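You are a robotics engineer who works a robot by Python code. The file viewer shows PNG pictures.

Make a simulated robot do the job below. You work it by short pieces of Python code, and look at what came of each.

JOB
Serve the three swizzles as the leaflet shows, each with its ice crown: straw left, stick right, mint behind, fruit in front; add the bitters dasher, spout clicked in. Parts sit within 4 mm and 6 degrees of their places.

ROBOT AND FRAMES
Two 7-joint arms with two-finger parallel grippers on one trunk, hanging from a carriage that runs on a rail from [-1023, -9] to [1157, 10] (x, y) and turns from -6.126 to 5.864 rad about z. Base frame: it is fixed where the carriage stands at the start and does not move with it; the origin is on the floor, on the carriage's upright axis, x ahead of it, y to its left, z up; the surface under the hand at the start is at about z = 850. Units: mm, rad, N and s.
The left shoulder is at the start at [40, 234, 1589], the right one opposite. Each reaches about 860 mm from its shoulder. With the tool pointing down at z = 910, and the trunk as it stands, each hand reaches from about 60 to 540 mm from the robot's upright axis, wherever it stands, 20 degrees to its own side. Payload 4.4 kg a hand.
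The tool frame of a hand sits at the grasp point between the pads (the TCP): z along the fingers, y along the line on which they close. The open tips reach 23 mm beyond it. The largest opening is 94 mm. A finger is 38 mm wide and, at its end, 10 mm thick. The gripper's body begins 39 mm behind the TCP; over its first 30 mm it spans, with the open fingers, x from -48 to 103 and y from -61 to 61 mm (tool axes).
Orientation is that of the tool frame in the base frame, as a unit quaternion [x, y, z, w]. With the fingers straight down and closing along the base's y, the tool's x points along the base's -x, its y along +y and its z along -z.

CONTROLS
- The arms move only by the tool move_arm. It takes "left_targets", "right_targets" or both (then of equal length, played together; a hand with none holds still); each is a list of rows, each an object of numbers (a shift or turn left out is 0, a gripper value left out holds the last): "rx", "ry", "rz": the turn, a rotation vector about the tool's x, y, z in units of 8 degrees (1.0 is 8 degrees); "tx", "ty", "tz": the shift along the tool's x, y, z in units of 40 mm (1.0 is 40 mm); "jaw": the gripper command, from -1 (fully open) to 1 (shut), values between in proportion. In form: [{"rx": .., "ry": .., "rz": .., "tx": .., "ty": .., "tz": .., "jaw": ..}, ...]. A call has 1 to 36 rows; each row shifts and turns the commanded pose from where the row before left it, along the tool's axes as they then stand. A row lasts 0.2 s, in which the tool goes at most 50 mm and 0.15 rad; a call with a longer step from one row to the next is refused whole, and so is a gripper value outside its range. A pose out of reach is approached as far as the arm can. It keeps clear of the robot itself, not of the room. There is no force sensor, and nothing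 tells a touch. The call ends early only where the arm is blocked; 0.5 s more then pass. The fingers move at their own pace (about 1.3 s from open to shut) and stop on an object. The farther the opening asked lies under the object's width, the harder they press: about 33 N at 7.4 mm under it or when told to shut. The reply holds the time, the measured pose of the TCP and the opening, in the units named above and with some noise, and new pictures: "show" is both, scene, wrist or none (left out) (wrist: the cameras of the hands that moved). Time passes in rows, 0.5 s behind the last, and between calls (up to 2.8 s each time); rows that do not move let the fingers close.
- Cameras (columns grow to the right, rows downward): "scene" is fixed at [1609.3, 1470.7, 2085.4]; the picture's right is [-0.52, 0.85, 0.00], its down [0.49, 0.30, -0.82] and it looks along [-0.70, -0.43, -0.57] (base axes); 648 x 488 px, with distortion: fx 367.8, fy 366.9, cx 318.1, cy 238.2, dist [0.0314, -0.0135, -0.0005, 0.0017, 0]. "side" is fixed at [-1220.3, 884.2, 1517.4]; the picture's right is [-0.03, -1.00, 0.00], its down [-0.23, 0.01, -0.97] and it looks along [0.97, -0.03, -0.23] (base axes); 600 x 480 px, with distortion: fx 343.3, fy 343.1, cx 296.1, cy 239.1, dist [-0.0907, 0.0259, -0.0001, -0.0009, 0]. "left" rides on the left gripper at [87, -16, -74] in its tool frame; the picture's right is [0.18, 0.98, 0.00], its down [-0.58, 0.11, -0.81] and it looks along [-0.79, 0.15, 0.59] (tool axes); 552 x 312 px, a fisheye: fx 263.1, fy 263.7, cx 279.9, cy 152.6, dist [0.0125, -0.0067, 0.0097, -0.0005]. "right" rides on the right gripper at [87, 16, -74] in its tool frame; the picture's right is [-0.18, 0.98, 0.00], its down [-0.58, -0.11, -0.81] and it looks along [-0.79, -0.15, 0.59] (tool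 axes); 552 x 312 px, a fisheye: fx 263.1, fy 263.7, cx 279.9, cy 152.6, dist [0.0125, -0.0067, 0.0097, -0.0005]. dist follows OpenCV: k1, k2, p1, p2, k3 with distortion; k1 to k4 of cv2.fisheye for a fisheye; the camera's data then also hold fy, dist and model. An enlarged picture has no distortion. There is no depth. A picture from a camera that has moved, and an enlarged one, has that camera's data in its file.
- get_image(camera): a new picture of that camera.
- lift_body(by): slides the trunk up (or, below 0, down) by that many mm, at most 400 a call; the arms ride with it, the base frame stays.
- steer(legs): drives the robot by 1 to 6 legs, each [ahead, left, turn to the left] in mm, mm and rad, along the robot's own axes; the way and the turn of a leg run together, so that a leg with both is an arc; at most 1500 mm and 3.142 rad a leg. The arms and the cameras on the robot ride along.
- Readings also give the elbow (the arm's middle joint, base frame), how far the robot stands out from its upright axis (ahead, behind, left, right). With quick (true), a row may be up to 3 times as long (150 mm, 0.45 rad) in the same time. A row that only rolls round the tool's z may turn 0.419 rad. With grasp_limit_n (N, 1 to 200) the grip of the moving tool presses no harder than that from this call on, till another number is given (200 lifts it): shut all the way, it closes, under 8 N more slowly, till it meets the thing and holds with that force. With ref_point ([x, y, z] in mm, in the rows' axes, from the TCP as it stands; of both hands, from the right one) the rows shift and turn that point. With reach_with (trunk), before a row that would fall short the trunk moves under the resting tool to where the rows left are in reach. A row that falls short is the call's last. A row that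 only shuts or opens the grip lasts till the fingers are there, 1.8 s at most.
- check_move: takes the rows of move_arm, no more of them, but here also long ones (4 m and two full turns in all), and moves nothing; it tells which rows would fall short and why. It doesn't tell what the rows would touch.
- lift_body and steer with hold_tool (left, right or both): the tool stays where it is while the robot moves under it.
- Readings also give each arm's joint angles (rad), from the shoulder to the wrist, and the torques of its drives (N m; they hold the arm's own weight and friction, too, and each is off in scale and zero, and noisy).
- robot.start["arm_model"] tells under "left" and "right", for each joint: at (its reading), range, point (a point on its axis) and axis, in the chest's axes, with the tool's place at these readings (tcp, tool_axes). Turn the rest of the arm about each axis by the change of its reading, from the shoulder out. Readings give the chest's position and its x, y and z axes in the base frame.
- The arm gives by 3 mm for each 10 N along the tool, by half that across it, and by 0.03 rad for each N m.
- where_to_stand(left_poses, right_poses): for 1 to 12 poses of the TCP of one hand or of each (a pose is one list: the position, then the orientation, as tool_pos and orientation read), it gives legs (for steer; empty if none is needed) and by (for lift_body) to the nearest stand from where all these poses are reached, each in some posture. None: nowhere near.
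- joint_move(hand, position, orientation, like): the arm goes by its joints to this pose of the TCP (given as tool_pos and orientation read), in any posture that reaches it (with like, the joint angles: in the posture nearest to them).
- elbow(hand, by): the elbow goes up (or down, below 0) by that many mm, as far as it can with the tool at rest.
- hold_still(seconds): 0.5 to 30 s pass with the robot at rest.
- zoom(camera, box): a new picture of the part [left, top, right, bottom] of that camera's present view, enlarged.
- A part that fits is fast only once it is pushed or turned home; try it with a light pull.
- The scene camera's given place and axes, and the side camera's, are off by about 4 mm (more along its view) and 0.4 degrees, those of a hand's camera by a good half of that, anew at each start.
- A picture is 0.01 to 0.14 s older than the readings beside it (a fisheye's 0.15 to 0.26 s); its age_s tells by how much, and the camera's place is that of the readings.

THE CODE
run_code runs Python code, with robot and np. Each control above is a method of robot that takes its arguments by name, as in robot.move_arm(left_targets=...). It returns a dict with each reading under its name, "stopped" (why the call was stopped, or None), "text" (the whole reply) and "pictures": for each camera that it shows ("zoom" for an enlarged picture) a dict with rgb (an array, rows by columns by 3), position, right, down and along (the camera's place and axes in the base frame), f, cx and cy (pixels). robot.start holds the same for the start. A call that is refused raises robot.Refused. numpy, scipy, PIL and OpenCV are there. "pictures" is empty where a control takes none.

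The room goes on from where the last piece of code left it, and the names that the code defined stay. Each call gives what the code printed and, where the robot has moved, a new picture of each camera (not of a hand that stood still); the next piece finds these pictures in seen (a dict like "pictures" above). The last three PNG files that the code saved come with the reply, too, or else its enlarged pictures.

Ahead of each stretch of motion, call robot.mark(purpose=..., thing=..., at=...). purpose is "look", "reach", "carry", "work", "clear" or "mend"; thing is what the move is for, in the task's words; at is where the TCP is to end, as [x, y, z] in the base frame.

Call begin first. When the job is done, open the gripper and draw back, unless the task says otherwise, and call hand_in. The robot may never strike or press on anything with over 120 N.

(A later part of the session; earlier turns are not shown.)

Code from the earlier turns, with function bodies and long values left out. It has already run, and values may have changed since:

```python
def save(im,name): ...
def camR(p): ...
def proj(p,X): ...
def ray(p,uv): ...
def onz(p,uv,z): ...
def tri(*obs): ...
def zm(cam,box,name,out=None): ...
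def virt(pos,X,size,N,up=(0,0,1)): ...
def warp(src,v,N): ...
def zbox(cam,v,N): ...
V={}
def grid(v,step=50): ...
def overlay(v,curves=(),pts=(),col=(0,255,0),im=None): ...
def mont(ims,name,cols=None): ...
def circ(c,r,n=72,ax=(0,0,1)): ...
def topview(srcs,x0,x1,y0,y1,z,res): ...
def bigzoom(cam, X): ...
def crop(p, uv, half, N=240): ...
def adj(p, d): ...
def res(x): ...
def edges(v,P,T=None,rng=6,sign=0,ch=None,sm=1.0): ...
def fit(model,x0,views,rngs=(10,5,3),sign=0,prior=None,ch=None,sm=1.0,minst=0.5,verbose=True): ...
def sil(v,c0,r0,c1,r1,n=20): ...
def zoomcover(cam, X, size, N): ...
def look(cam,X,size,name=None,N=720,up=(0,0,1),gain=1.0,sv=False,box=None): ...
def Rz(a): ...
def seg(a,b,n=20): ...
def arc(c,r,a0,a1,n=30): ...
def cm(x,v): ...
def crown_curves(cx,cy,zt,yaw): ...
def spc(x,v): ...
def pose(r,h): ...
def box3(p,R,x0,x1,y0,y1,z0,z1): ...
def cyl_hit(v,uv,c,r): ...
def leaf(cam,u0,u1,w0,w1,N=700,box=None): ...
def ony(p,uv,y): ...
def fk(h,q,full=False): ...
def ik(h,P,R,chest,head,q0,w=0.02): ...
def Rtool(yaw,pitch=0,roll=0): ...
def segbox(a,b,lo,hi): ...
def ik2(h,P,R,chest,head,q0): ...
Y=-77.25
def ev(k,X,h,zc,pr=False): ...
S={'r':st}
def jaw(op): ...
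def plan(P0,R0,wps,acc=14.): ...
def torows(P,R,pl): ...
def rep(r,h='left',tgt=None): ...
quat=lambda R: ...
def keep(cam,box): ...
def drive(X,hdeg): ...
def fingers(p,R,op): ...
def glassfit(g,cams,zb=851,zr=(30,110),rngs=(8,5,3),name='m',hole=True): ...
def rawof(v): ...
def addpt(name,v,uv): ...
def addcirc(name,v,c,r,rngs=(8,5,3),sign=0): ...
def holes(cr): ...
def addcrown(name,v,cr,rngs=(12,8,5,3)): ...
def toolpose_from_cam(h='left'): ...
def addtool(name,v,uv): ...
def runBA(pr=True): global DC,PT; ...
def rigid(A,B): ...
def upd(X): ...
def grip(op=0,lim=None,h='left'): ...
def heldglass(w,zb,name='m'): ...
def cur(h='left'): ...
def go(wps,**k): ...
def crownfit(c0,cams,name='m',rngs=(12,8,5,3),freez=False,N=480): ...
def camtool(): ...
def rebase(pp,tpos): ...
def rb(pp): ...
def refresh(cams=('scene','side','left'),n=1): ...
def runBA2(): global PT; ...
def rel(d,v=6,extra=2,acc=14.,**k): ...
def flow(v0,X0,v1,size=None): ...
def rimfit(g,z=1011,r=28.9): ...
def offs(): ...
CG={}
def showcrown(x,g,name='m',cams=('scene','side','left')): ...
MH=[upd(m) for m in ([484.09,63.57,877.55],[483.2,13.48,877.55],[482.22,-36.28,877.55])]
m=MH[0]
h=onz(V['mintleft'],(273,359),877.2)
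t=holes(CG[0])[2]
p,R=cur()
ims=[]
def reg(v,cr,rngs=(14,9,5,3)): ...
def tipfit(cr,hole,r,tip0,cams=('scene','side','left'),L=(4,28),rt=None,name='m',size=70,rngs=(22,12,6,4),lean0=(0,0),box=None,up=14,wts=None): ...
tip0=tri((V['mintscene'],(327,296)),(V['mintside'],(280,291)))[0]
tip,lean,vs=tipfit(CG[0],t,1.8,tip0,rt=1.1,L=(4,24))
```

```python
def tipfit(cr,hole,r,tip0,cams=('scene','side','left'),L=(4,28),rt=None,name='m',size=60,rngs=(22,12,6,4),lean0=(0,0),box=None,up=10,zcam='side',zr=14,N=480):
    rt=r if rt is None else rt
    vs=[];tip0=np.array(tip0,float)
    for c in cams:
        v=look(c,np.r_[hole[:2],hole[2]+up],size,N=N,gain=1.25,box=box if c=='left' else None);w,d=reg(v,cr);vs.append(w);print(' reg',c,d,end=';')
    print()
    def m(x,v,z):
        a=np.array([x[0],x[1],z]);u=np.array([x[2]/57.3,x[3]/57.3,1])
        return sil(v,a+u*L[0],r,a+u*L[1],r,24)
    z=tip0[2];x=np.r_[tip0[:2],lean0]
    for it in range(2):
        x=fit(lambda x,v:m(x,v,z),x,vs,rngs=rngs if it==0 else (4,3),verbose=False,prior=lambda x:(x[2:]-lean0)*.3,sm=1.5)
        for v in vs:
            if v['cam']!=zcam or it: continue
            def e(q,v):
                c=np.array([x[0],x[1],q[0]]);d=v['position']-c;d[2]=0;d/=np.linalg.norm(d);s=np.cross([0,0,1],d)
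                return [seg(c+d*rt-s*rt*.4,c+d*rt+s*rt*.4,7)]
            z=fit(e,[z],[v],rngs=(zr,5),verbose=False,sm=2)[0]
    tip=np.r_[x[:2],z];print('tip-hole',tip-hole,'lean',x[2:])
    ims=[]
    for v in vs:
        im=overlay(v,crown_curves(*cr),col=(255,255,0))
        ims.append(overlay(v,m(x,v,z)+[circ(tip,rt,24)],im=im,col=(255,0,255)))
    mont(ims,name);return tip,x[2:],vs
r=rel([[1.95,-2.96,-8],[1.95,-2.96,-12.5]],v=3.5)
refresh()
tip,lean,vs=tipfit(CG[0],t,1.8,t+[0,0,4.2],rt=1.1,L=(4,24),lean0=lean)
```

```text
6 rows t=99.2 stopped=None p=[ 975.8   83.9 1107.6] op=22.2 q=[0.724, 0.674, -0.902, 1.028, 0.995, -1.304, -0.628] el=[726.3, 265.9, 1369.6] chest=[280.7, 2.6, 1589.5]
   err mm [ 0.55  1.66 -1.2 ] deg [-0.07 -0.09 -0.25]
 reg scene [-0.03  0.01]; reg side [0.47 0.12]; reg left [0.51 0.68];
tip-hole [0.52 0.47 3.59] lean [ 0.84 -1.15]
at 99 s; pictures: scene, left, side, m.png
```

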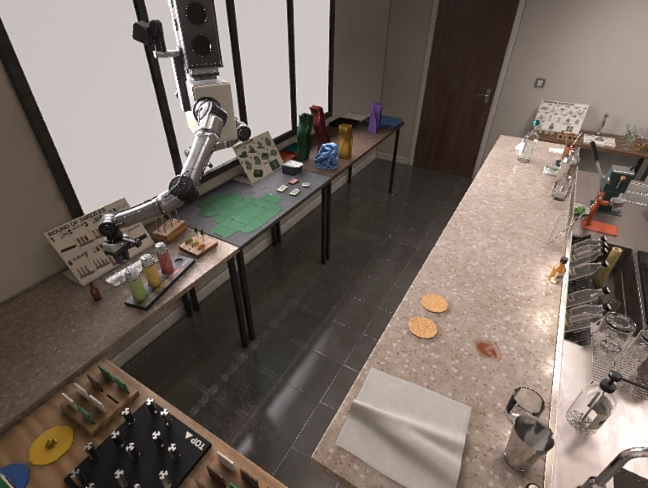

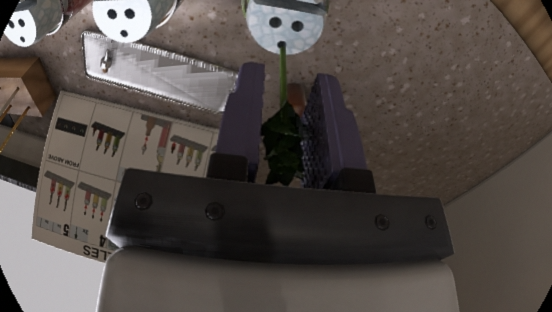

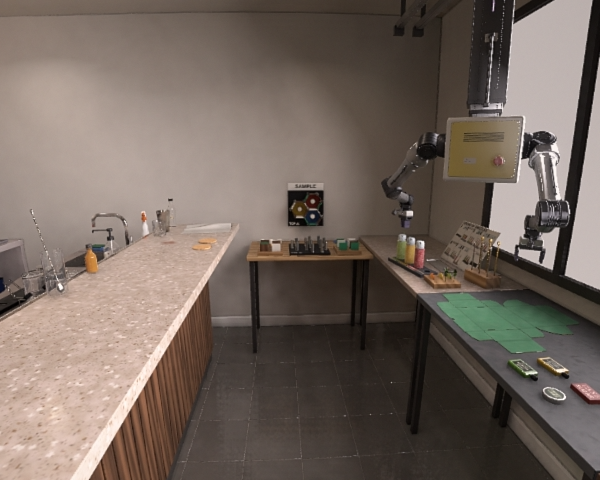

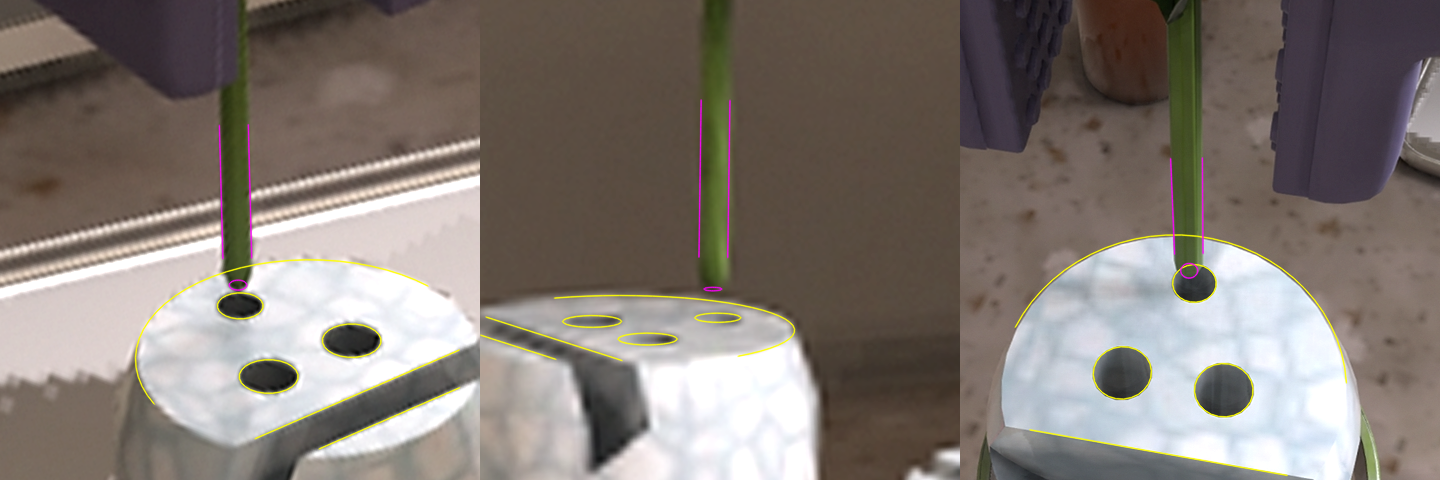

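```python
r=rel([[-.5,-.4,-2.5],[-.6,-.3,-21]],v=4)
refresh()
ims=[]
for c in ('scene','side','left'):
    v=look(c,t+[0,0,15],70,'mint'+c,N=480,gain=1.25);ims.append(overlay(v,crown_curves(*CG[0])))
mont(ims,'m')
```

```text
8 rows t=100.9 stopped=None p=[ 975.4   82.9 1087.8] op=22.2 q=[0.723, 0.637, -0.906, 0.951, 0.986, -1.262, -0.661] el=[726.3, 253.1, 1365.3] chest=[280.7, 2.6, 1589.5]
   err mm [ 0.2 -0.7  1.2] deg [ 0.09 -0.07 -0.25]
at 101 s; pictures: scene, left, side, m.png
```

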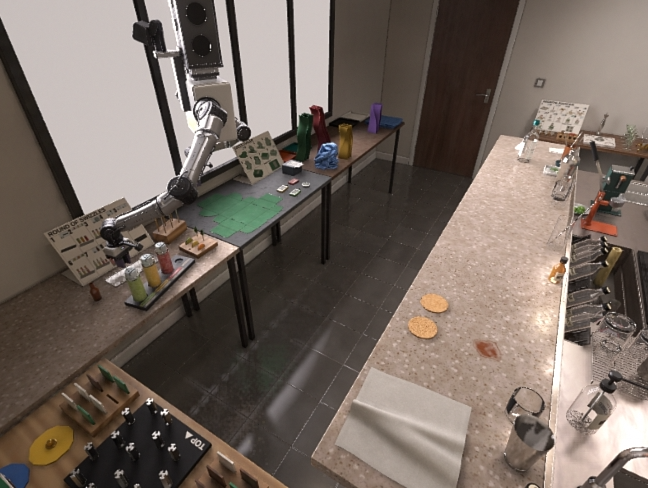

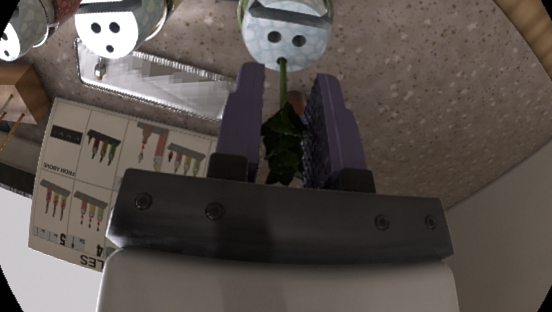

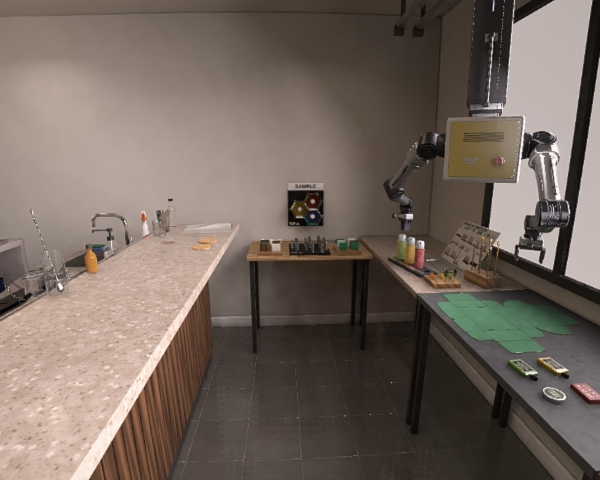

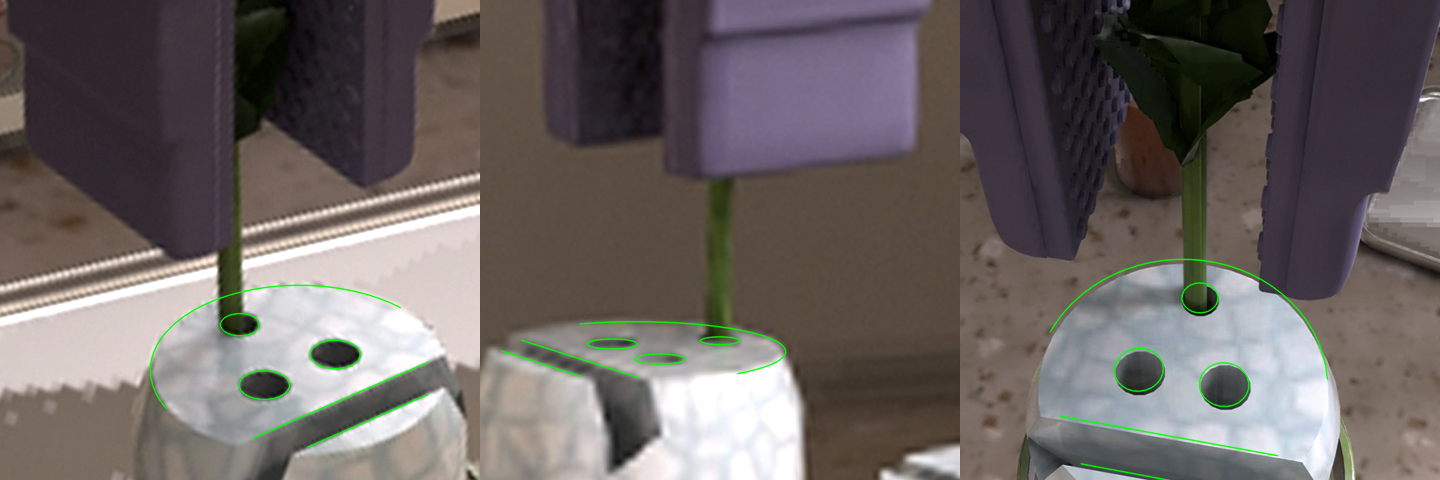

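```python
p,R=pose(S['r'],'left')
b4=look('left',t+[0,0,35],70,N=480,gain=2)
robot.mark(purpose='clear',thing='first mint sprig',at=[t[0],t[1],1150])
r=grip(44)
refresh()
af=look('left',t+[0,0,35],70,N=480,gain=2)
mont([b4['rgb'],af['rgb'],look('scene',t+[0,0,35],70,N=480,gain=1.6)['rgb']],'m')
```

```text
t=101.9 stopped=None p=[ 975.3   82.9 1087.8] op=44.1 q=[0.723, 0.637, -0.906, 0.951, 0.986, -1.262, -0.661] el=[726.3, 253.1, 1365.3] chest=[280.7, 2.6, 1589.5]
at 102 s; pictures: scene, left, side, m.png
```

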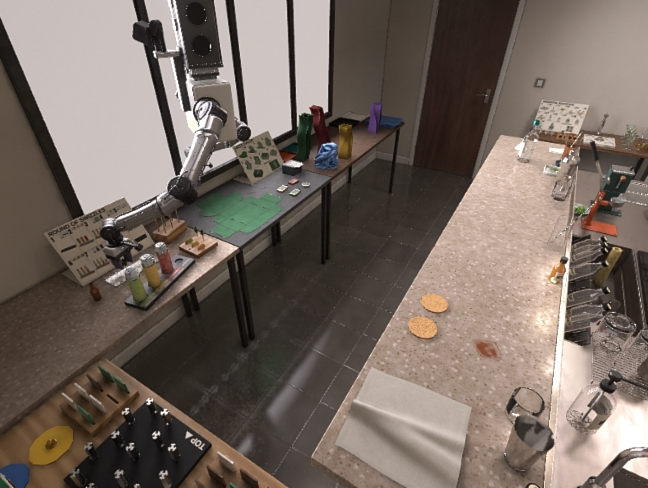

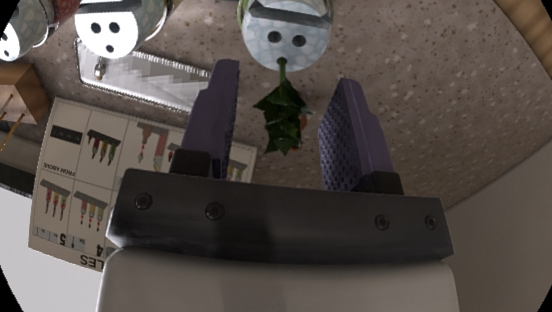

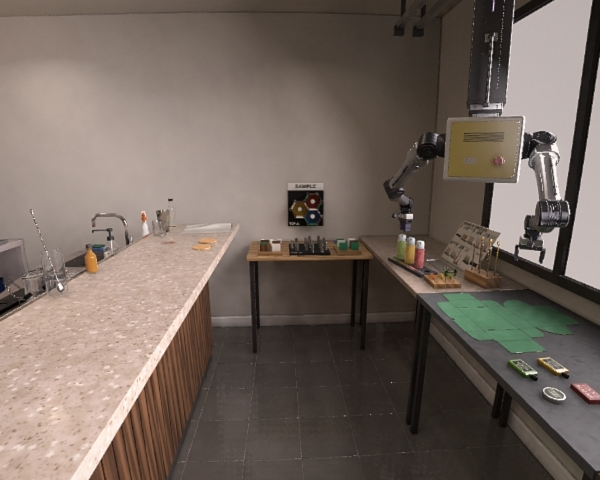

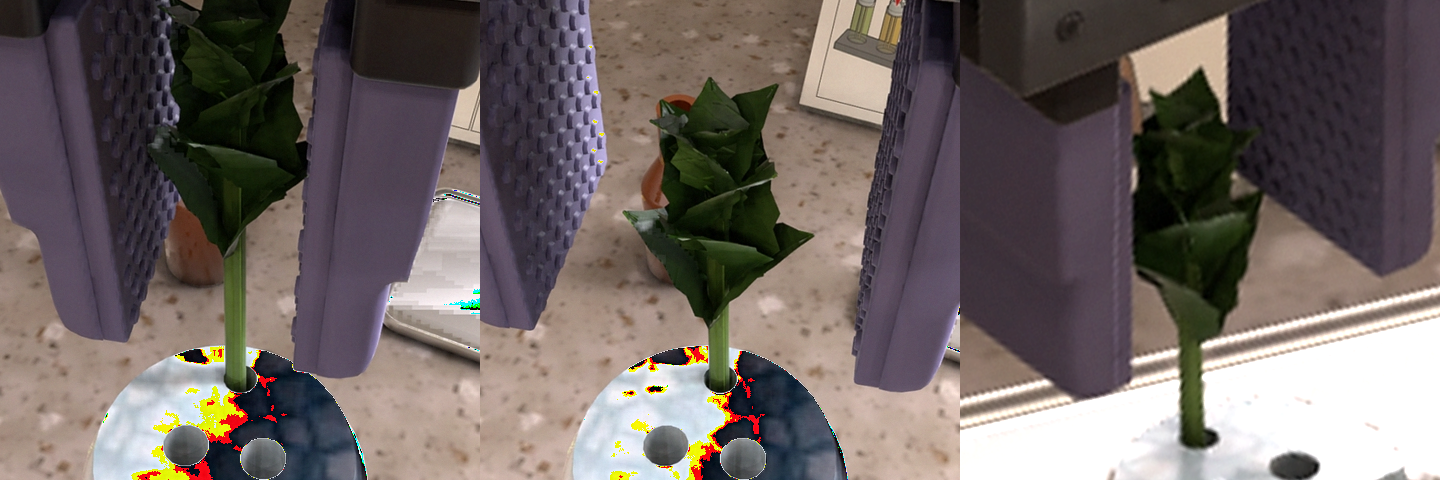

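```python
def onaxis(v,uv,xy):
    d=ray(v,uv);o=v['position'];s=(np.array(xy[:2])-o[:2])@d[:2]/(d[:2]@d[:2]);return o+s*d
print(onaxis(b4,(232,255),t)[2]-onaxis(af,(232,325),t)[2])
m=MH[1]
robot.mark(purpose='reach',thing='second mint sprig',at=[m[0],m[1],926])
p,R=cur()
r=go([dict(p=[p[0],p[1],1140],b=18,v=30),dict(p=[660,25,1125],R=Rtool(-86),b=60,op=48),dict(p=[m[0]+1,m[1],1025],R=Rtool(-91.1),b=20),dict(p=[m[0]+1,m[1],988],v=16)],extra=2)
refresh()
ims=[]
for c in ('scene','side'):
    v=look(c,t+[0,0,30],90,N=480,gain=1.4);ims.append(overlay(v,[seg(t,t+[0,0,70])],[t+[0,0,57]]))
v=look('left',m+[0,0,30],90,'mintleft',N=480,gain=1.3);ims.append(overlay(v,[circ(m,2.4)],[m+[0,0,70]]))
mont(ims,'m')
```

```text
16.99424411377163
21 rows t=106.2 stopped=None p=[485.3  12.7 985.6] op=47.7 q=[0.108, 0.55, -1.326, 1.831, 0.244, -1.319, 0.213] el=[551.1, 315.5, 1258.4] chest=[280.6, 2.6, 1589.6]
   err mm [-1.24 -0.02 -2.4 ] deg [-0.24  0.25 -0.03]
at 106 s; pictures: scene, left, side, m.png
```

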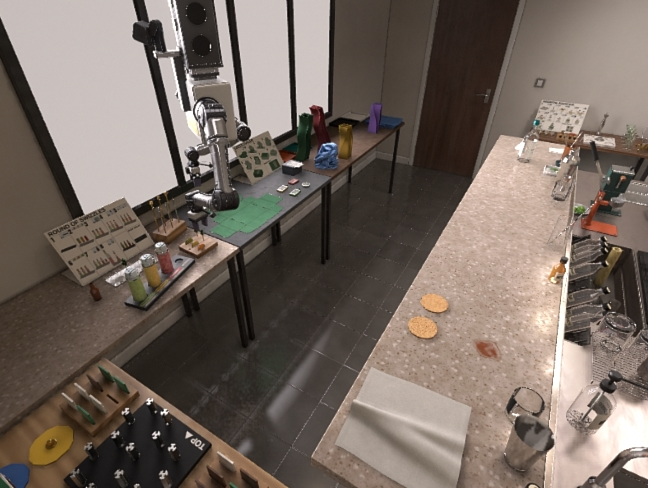

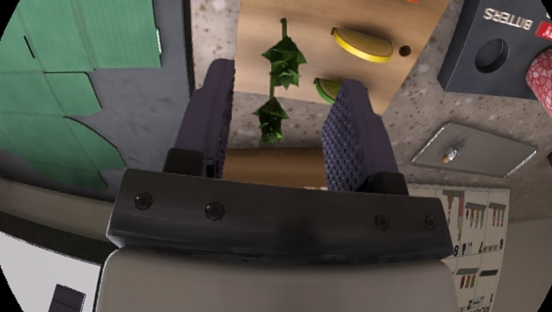

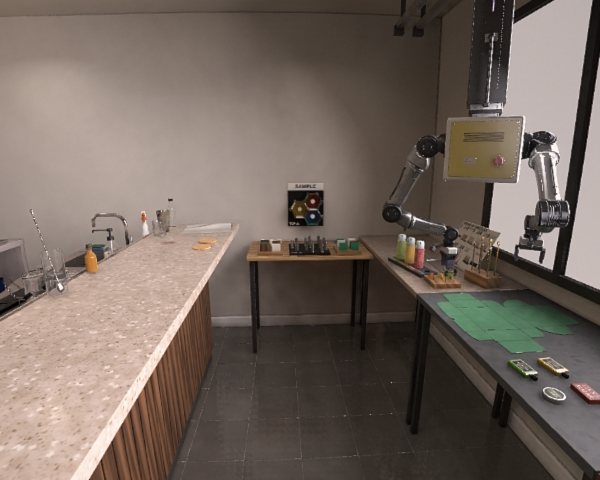

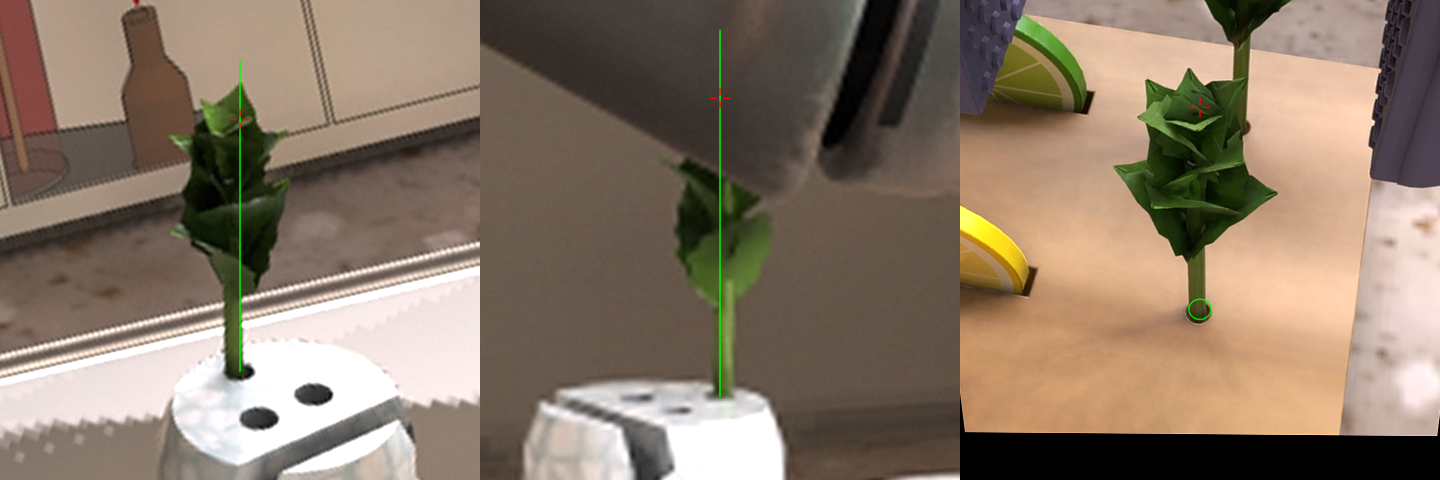

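```python
h=onz(V['mintleft'],(238,312),877.2);print(h,h-m)
r=go([dict(p=[h[0]+.8,h[1]-.6,926],v=20)])
r=grip(0,lim=8)
t=holes(CG[1])[2];p,R=cur()
robot.mark(purpose='carry',thing='second mint sprig into the rear hole of the pineapple crown',at=[t[0],t[1],1071])
r=go([dict(p=p+[0,0,26],v=14,b=4),dict(p=p+[0,0,100],b=40),dict(p=[680,30,1145],R=Rtool(Y),b=50),dict(p=[t[0]+.8,t[1]-1.2,1145],b=10),dict(p=[t[0]+.8,t[1]-1.2,1124],v=12,b=1),dict(p=[t[0]+.8,t[1]-1.2,1117],v=5)],extra=2)
refresh()
p,R=pose(S['r'],'left')
tip,lean,vs=tipfit(CG[1],t,1.8,p+[-.8,1.5,-66.5],rt=1.1,L=(4,22),rngs=(26,14,6,4),zr=20)
```

```text
[485.7   13.66 877.2 ] [0.16 0.94 0.26]
5 rows t=107.7 stopped=None p=[487.9  13.5 928.4] op=47.7 q=[0.113, 0.489, -1.351, 1.609, 0.237, -1.157, 0.194] el=[543.0, 294.3, 1247.4] chest=[280.7, 2.6, 1589.6]
   err mm [1.4  0.44 2.4 ] deg [-0.24  0.25 -0.03]
t=109.9 stopped=None p=[487.4  11.2 928. ] op=22.1 q=[0.112, 0.487, -1.351, 1.607, 0.229, -1.162, 0.199] el=[543.4, 293.2, 1245.7] chest=[280.6, 2.6, 1589.6]
21 rows t=114.2 stopped=None p=[ 874.6   62.7 1117.2] op=22.0 q=[0.565, 0.791, -0.923, 1.494, 0.935, -1.37, -0.295] el=[694.6, 324.8, 1361.9] chest=[280.7, 2.6, 1589.6]
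   err mm [0.54 1.83 0.2 ] deg [ 0.09 -0.07  0.  ]
 reg scene [0.08 0.02]; reg side [0.21 0.02]; reg left [ 0.29 -0.13];
tip-hole [ 0.96  0.96 12.53] lean [-0.26 -0.17]
at 114 s; pictures: scene, left, side, m.png
```

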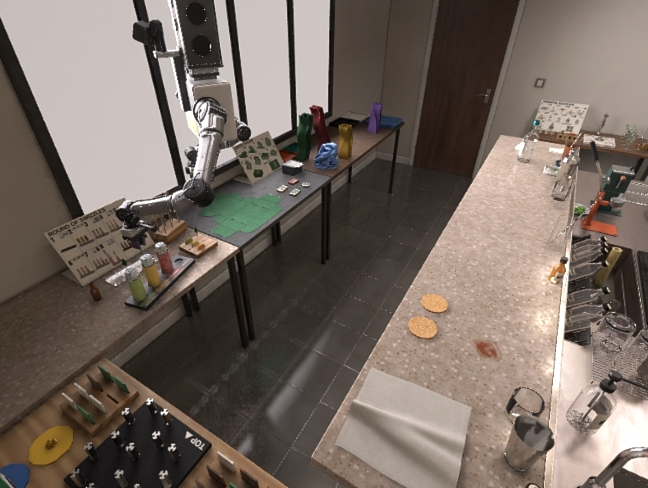

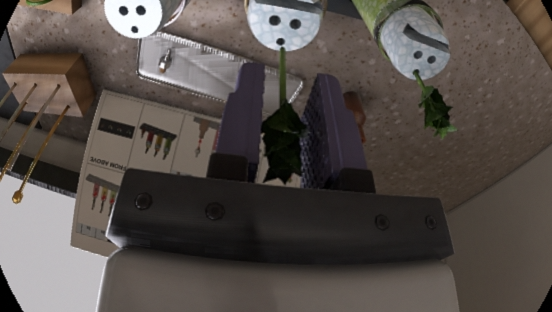

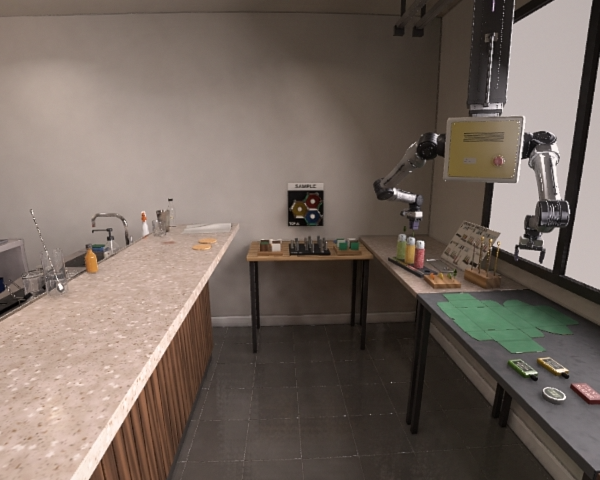

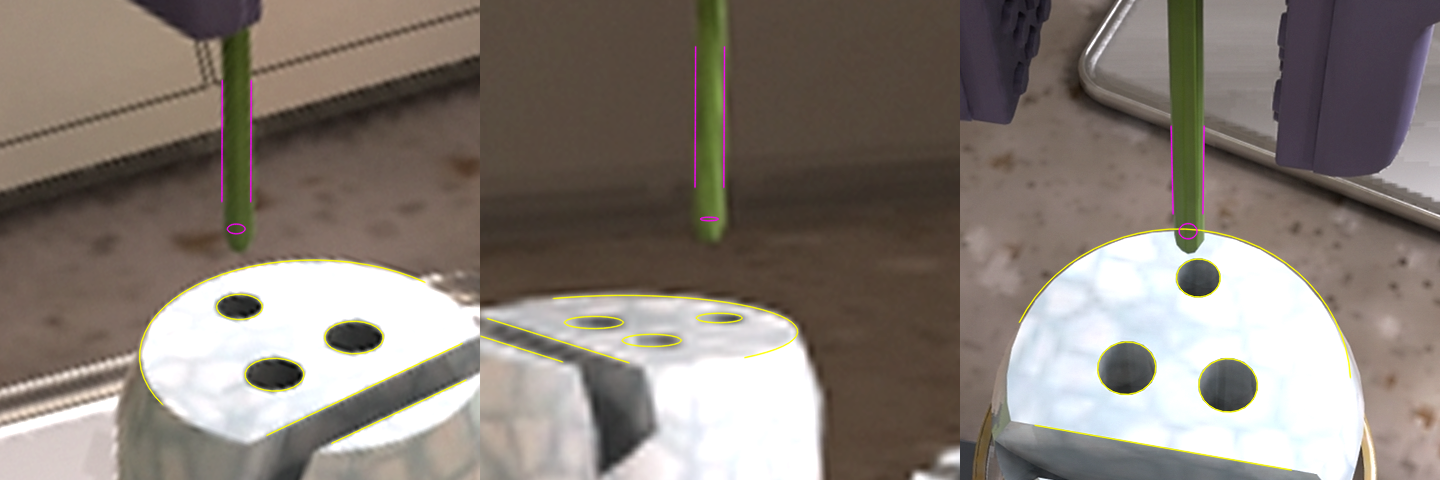

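```python
r=rel([[-.96,-.96,-4],[-.96,-.96,-7]],v=3.5)
refresh()
tip,lean,vs=tipfit(CG[1],t,1.8,t+[0,0,2.7],rt=1.1,L=(4,22),lean0=lean,rngs=(14,6,4),zr=10)
d=t-tip
if np.hypot(*d[:2])<1.0:
    r=rel([[d[0],d[1],-2],[d[0],d[1],d[2]-32]],v=6)
    refresh()
    mont([overlay(v,crown_curves(*CG[1])) for v in [look(c,t+[0,0,15],70,N=400,gain=1.25) for c in ('scene','side','left')]],'m2')
```

```text
5 rows t=115.3 stopped=None p=[ 872.8   60.2 1109.6] op=22.0 q=[0.559, 0.78, -0.929, 1.484, 0.927, -1.36, -0.295] el=[694.1, 321.9, 1361.7] chest=[280.7, 2.6, 1589.6]
   err mm [-0.84 -1.54 -0.6 ] deg [0.16 0.02 0.  ]
 reg scene [0.07 0.01]; reg side [0.18 0.05]; reg left [ 0.65 -1.04];
tip-hole [-1.56 -0.58  2.51] lean [ 0.69 -1.06]
at 115 s; pictures: scene, left, side, m.png
```

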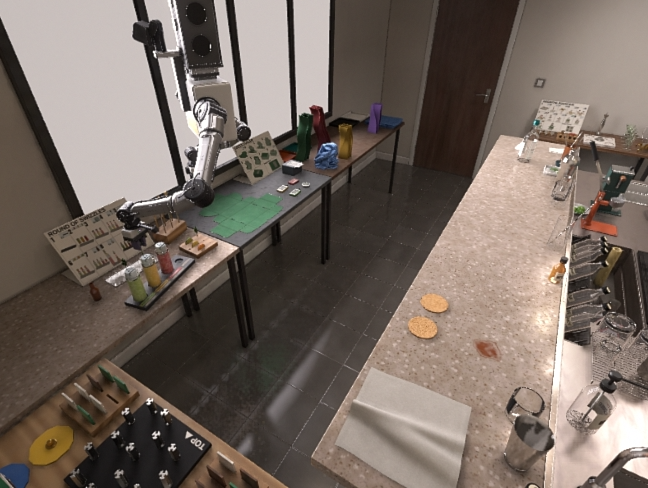

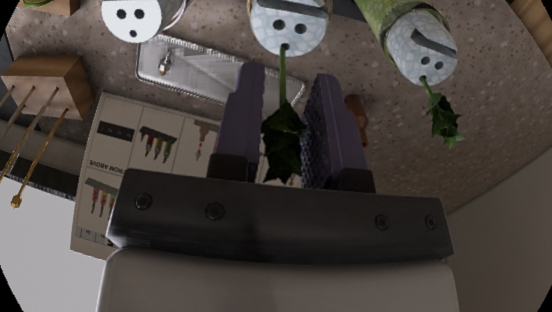

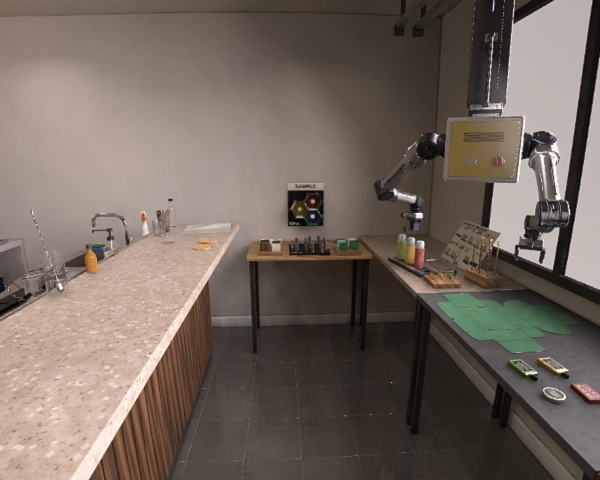

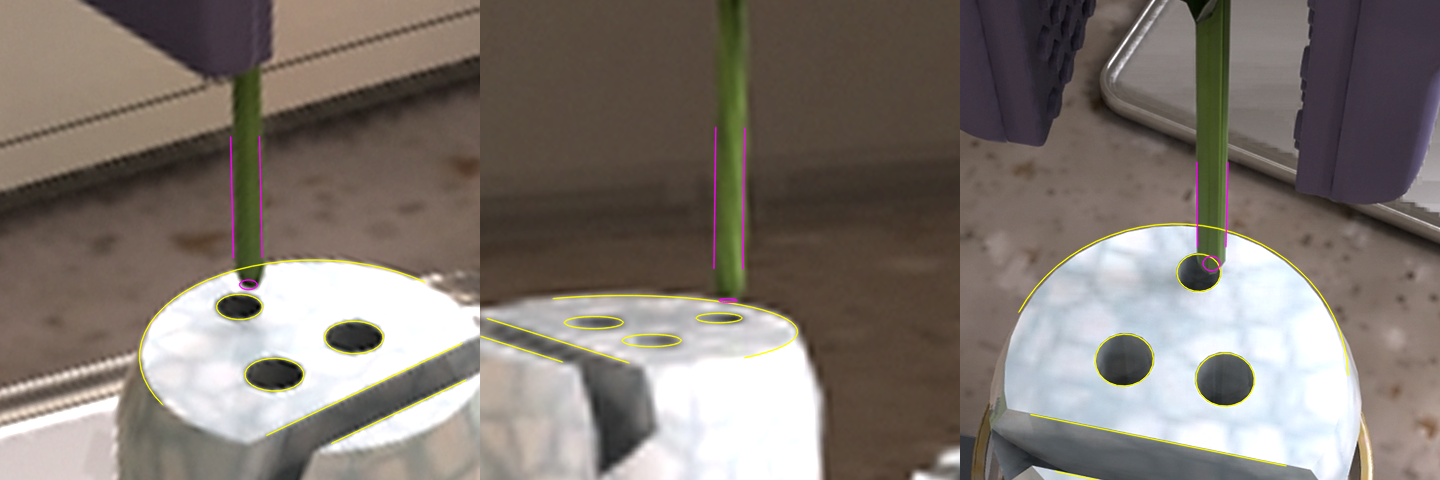

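```python
HIST=[]
def step(d,fitargs,v=2.5,extra=2):
    global tip,lean,vs
    old=tip.copy();r=rel(d,v=v,extra=extra);refresh()
    dd=np.atleast_2d(d)[-1]
    tip,lean,vs=tipfit(*fitargs[0],old+dd,lean0=lean,**fitargs[1]);print('   asked',np.array(dd),'got',tip-old);HIST.append((dd,tip-old))
FA=((CG[1],t,1.8),dict(rt=1.1,L=(4,22),rngs=(14,6,4),zr=6))
step([d[0],d[1],-.8],FA)
d=t-tip
if np.hypot(*d[:2])<1.0:
    r=rel([[d[0],d[1],-1.5],[d[0],d[1],d[2]-32]],v=6)
    refresh()
    mont([overlay(v,crown_curves(*CG[1])) for v in [look(c,t+[0,0,15],70,N=400,gain=1.25) for c in ('scene','side','left')]],'m2')
```

```text
3 rows t=116.0 stopped=None p=[ 875.9   60.8 1108.5] op=22.0 q=[0.562, 0.778, -0.929, 1.471, 0.929, -1.356, -0.302] el=[696.2, 318.9, 1359.2] chest=[280.6, 2.6, 1589.6]
   err mm [ 1.54  0.02 -0.3 ] deg [ 0.09 -0.07  0.  ]
 reg scene [0.08 0.01]; reg side [ 0.01 -0.02]; reg left [ 1.26 -0.22];
tip-hole [ 0.9  -0.45  1.47] lean [ 0.77 -0.85]
   asked [ 1.56  0.58 -0.8 ] got [ 2.46  0.13 -1.04]
at 116 s; pictures: scene, side, m.png
```

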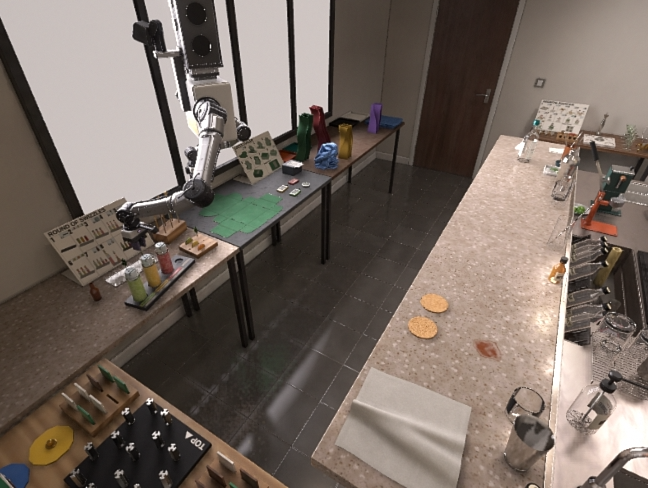

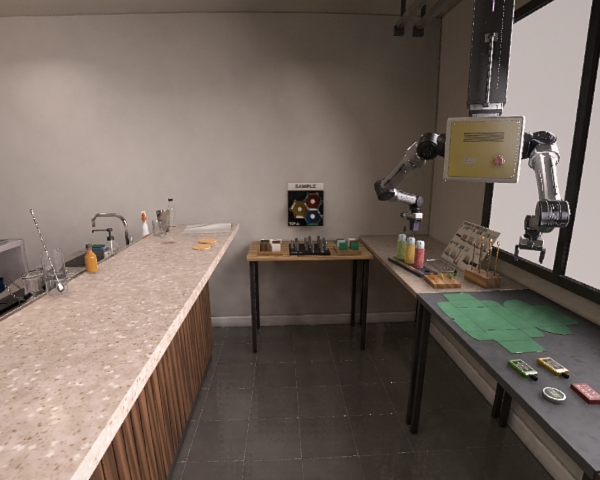

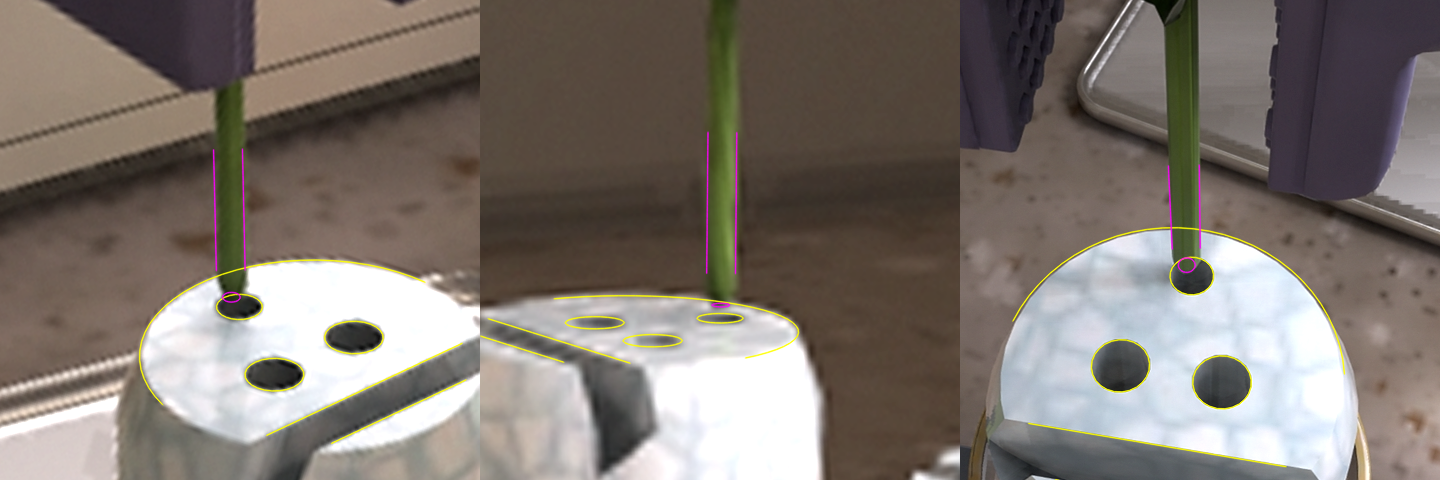

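```python
r=rel([[-.4,.3,-3],[-.9,.7,-33]],v=6)
refresh()
mont([overlay(v,crown_curves(*CG[1])) for v in [look(c,t+[0,0,15],70,N=400,gain=1.25) for c in ('scene','side','left')]],'m2')
```

```text
8 rows t=117.7 stopped=None p=[ 873.5   62.7 1077.5] op=22.0 q=[0.541, 0.74, -0.941, 1.389, 0.906, -1.293, -0.333] el=[689.7, 310.0, 1348.3] chest=[280.7, 2.6, 1589.6]
   err mm [-1.5  1.2  2. ] deg [ 0.09 -0.07  0.  ]
at 118 s; pictures: scene, left, side, m2.png
```

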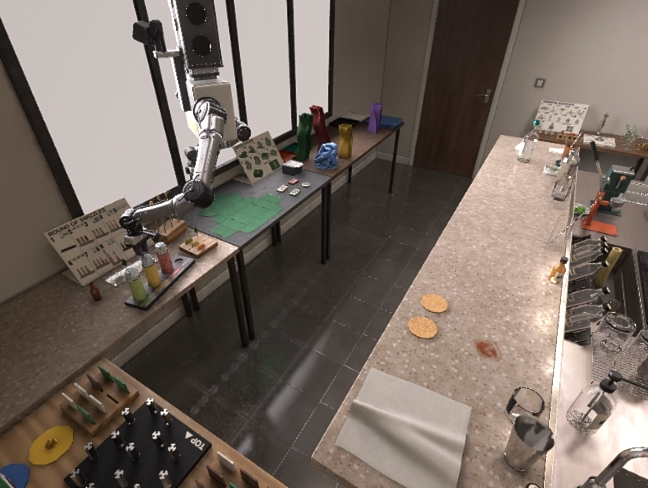

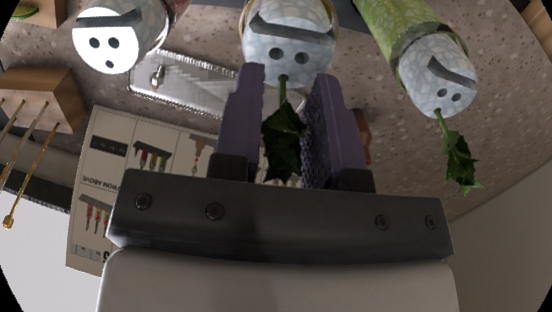

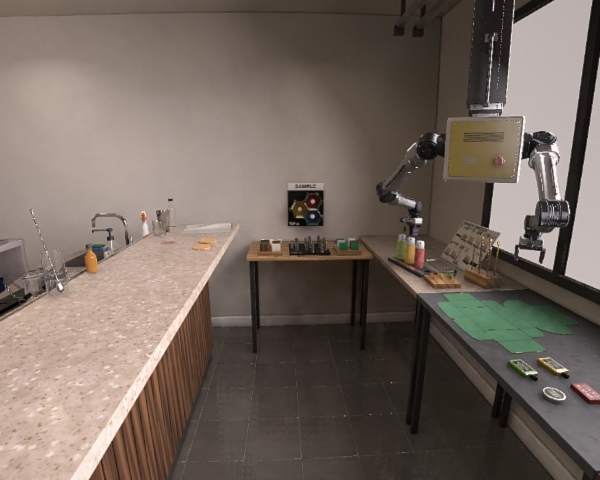

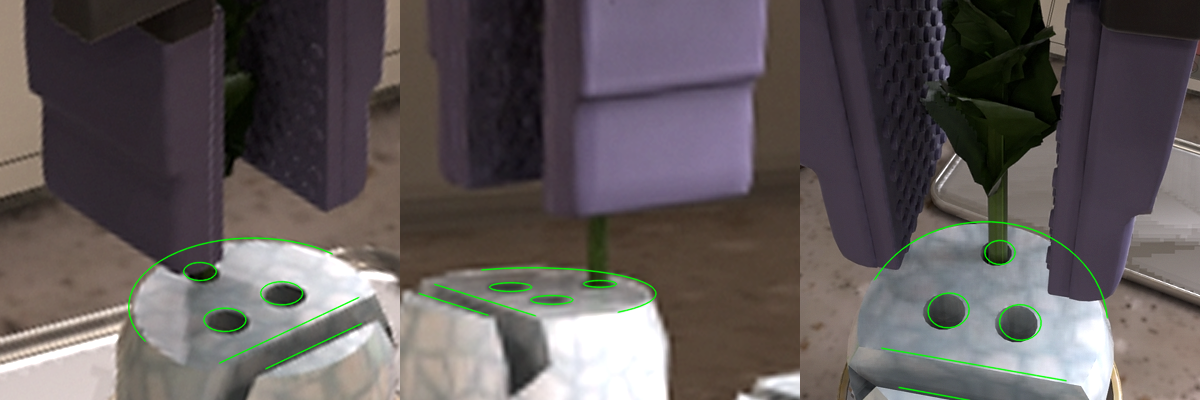

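```python
robot.mark(purpose='clear',thing='second mint sprig',at=[t[0],t[1],1135])
r=grip(44)
m=MH[2]
robot.mark(purpose='reach',thing='third mint sprig',at=[m[0],m[1],926])
p,R=cur()
r=go([dict(p=[p[0],p[1],1138],b=18,v=30),dict(p=[650,-10,1120],R=Rtool(-86),b=60,op=48),dict(p=[m[0]+1,m[1],1025],R=Rtool(-91.1),b=20),dict(p=[m[0]+1,m[1],988],v=16)],extra=2)
refresh()
ims=[]
v=look('scene',t+[0,0,30],90,N=480,gain=1.4);ims.append(overlay(v,[seg(t,t+[0,0,70])],[t+[0,0,57]]))
v=look('left',m+[0,0,30],90,'mintleft',N=480,gain=1.3);ims.append(overlay(v,[circ(m,2.4)],[m+[0,0,70]]))
mont(ims,'m')
```

```text
t=118.5 stopped=None p=[ 873.5   62.7 1077.3] op=44.0 q=[0.541, 0.74, -0.941, 1.389, 0.904, -1.293, -0.333] el=[689.7, 310.0, 1348.3] chest=[280.7, 2.6, 1589.6]
19 rows t=122.4 stopped=None p=[484.7 -36.4 987.5] op=48.0 q=[0.168, 0.436, -1.339, 1.756, 0.267, -1.374, 0.222] el=[550.8, 268.5, 1246.6] chest=[280.7, 2.6, 1589.9]
   err mm [-0.89  0.64 -0.5 ] deg [0.   0.16 0.13]
at 122 s; pictures: scene, left, side, m.png
```

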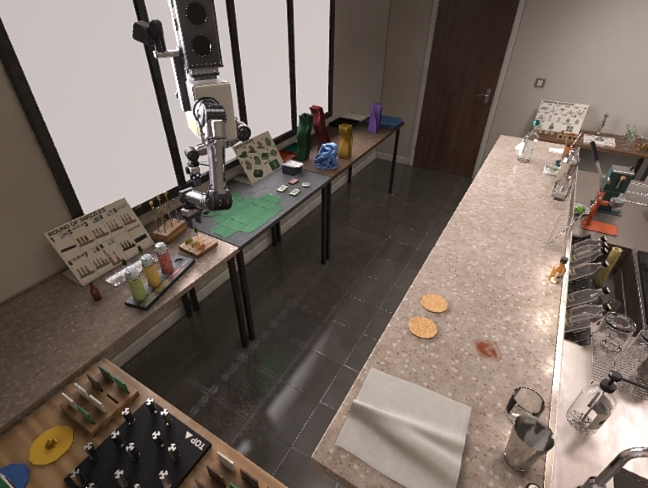

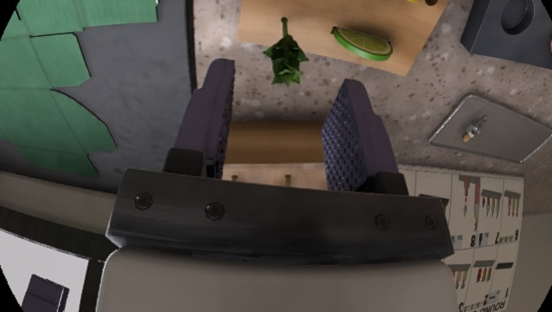

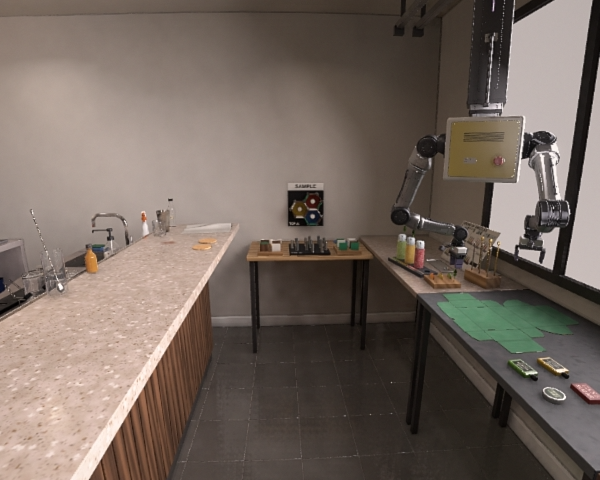

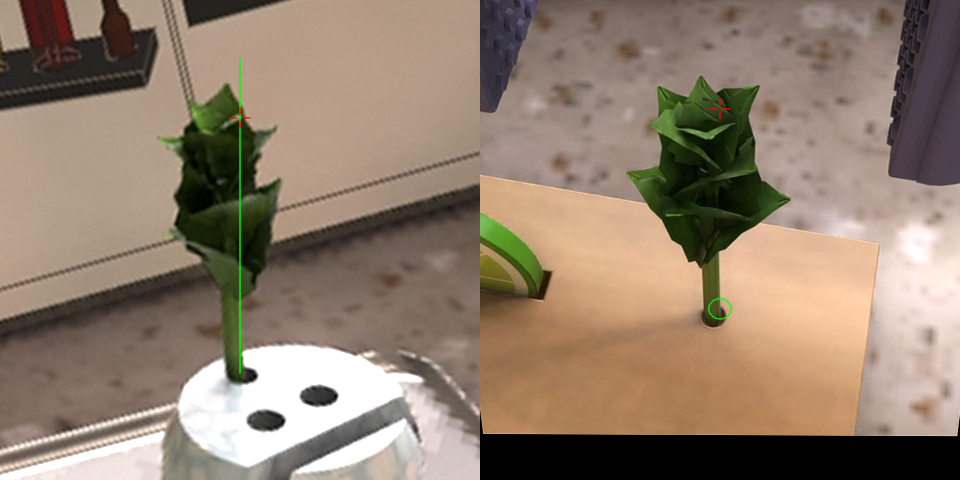

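```python
h=onz(V['mintleft'],(233,316),877.2);print(h,h-m)
r=go([dict(p=[h[0]+.8,h[1]-.6,926],v=20)])
r=grip(0,lim=8)
CG[2],_=crownfit(CG[2],('scene',),name=None,rngs=(6,4,3))
t=holes(CG[2])[2];p,R=cur();dz=p[2]-877.2+18.2
robot.mark(purpose='carry',thing='third mint sprig into the rear hole of the cherry crown',at=[t[0],t[1],1071])
r=go([dict(p=p+[0,0,26],v=14,b=4),dict(p=p+[0,0,100],b=40),dict(p=[660,5,1140],R=Rtool(Y),b=40),dict(p=[t[0]+.3,t[1]-.8,1140],b=10),dict(p=[t[0]+.3,t[1]-.8,t[2]+dz+16],v=12,b=1),dict(p=[t[0]+.3,t[1]-.8,t[2]+dz+7],v=4)],extra=2)
refresh()
p,R=pose(S['r'],'left')
tip,lean,vs=tipfit(CG[2],t,1.8,p+[-.3,.8,-dz],rt=1.1,L=(4,22),rngs=(26,14,6,4),zr=20)
```

```text
[485.61 -34.88 877.2 ] [1.03 2.16 0.24]
5 rows t=123.9 stopped=None p=[486.4 -36.3 924.7] op=48.0 q=[0.152, 0.374, -1.344, 1.515, 0.25, -1.194, 0.183] el=[536.1, 253.0, 1236.3] chest=[280.7, 2.6, 1589.9]
   err mm [-0.01 -0.82 -1.3 ] deg [0.   0.16 0.13]
t=126.2 stopped=None p=[486.5 -36.2 924.6] op=21.8 q=[0.152, 0.374, -1.346, 1.515, 0.25, -1.194, 0.183] el=[536.7, 250.9, 1234.6] chest=[280.7, 2.6, 1589.9]
fit [772.48  53.57  12.82] medres 0.54
20 rows t=130.3 stopped=None p=[ 776.5   38.9 1110.8] op=21.9 q=[0.429, 0.794, -0.942, 1.775, 0.81, -1.428, -0.049] el=[668.0, 337.5, 1343.7] chest=[280.7, 2.6, 1589.4]
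   err mm [0.5  0.27 0.8 ] deg [0.07 0.09 0.16]
 reg scene [0.16 0.11]; reg side [-0.39 -0.01]; reg left [ 0.39 -0.83];
tip-hole [ 0.4  -0.31  7.94] lean [0.03 0.49]
at 130 s; pictures: scene, left, side, m.png
```

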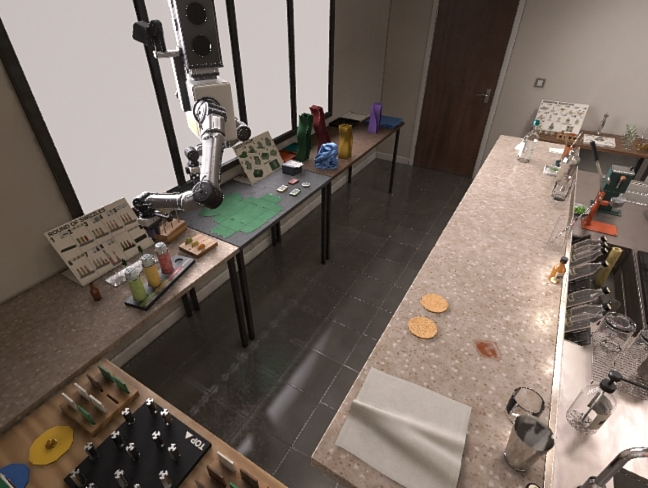

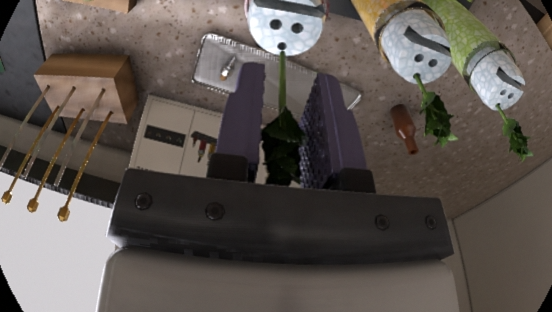

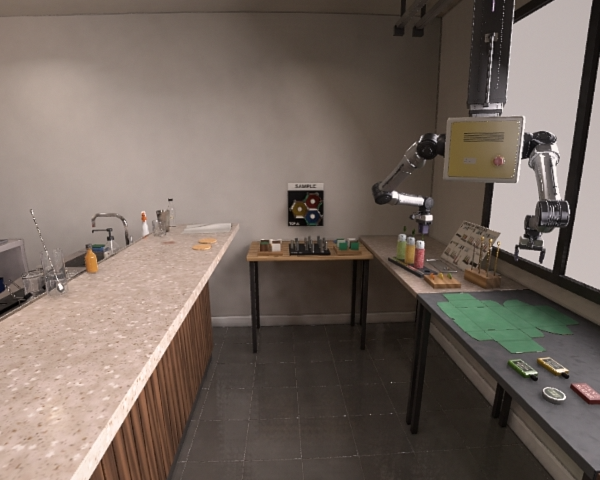

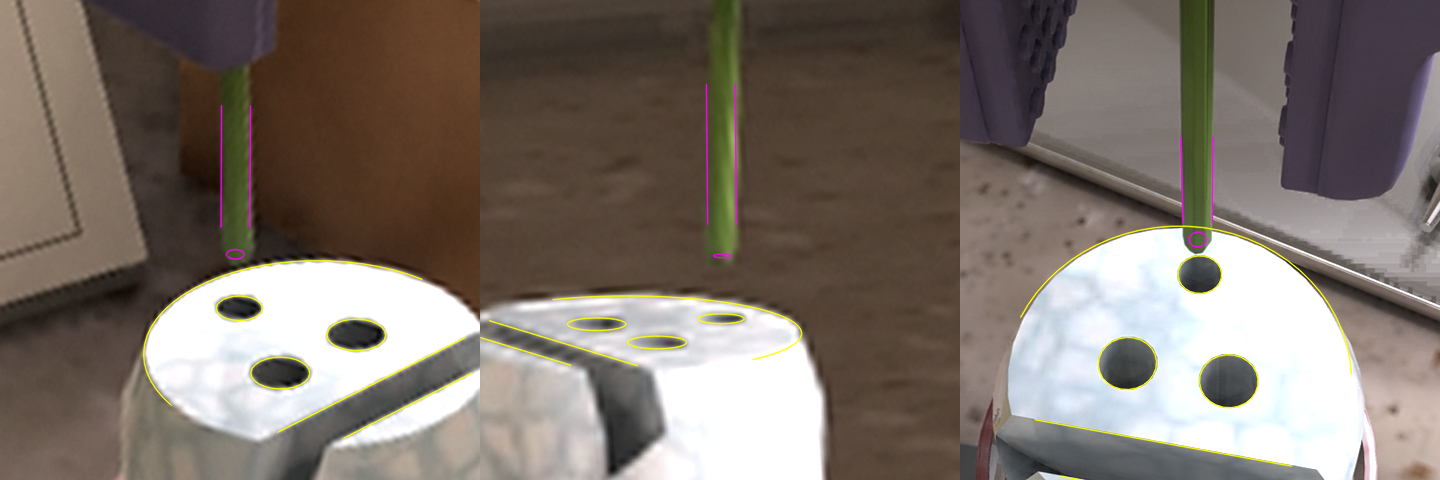

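```python
tip[2]-=1
FA=((CG[2],t,1.8),dict(rt=1.1,L=(4,22),rngs=(14,6,4),zr=6))
step([-.2,.15,-5.2],FA,v=3)
d=t-tip
if np.hypot(*d[:2])<1.1:
    r=rel([[d[0]*.5,d[1]*.5,-2],[d[0]*.7,d[1]*.7,d[2]-32.5]],v=6)
    refresh()
    mont([overlay(v,crown_curves(*CG[2])) for v in [look(c,t+[0,0,15],70,N=400,gain=1.25) for c in ('scene','side','left')]],'m2')
```

```text
4 rows t=131.2 stopped=None p=[ 778.1   38.  1105.9] op=21.9 q=[0.426, 0.789, -0.944, 1.763, 0.806, -1.417, -0.056] el=[666.5, 338.8, 1341.2] chest=[280.7, 2.6, 1589.4]
   err mm [ 1.8  -1.05  0.3 ] deg [0.07 0.09 0.16]
 reg scene [0.15 0.09]; reg side [-0.38 -0.03]; reg left [ 1.66 -1.57];
tip-hole [ 0.83 -0.03  2.34] lean [-0.36 -0.36]
   asked [-0.2   0.15 -5.2 ] got [ 0.43  0.28 -4.6 ]
8 rows t=132.9 stopped=None p=[ 776.2   38.6 1071.7] op=21.9 q=[0.405, 0.749, -0.963, 1.669, 0.771, -1.351, -0.086] el=[660.6, 328.1, 1328.1] chest=[280.8, 2.6, 1589.4]
   err mm [-1.32  0.58  0.64] deg [0.16 0.02 0.16]
at 133 s; pictures: scene, left, side, m.png, m2.png
```

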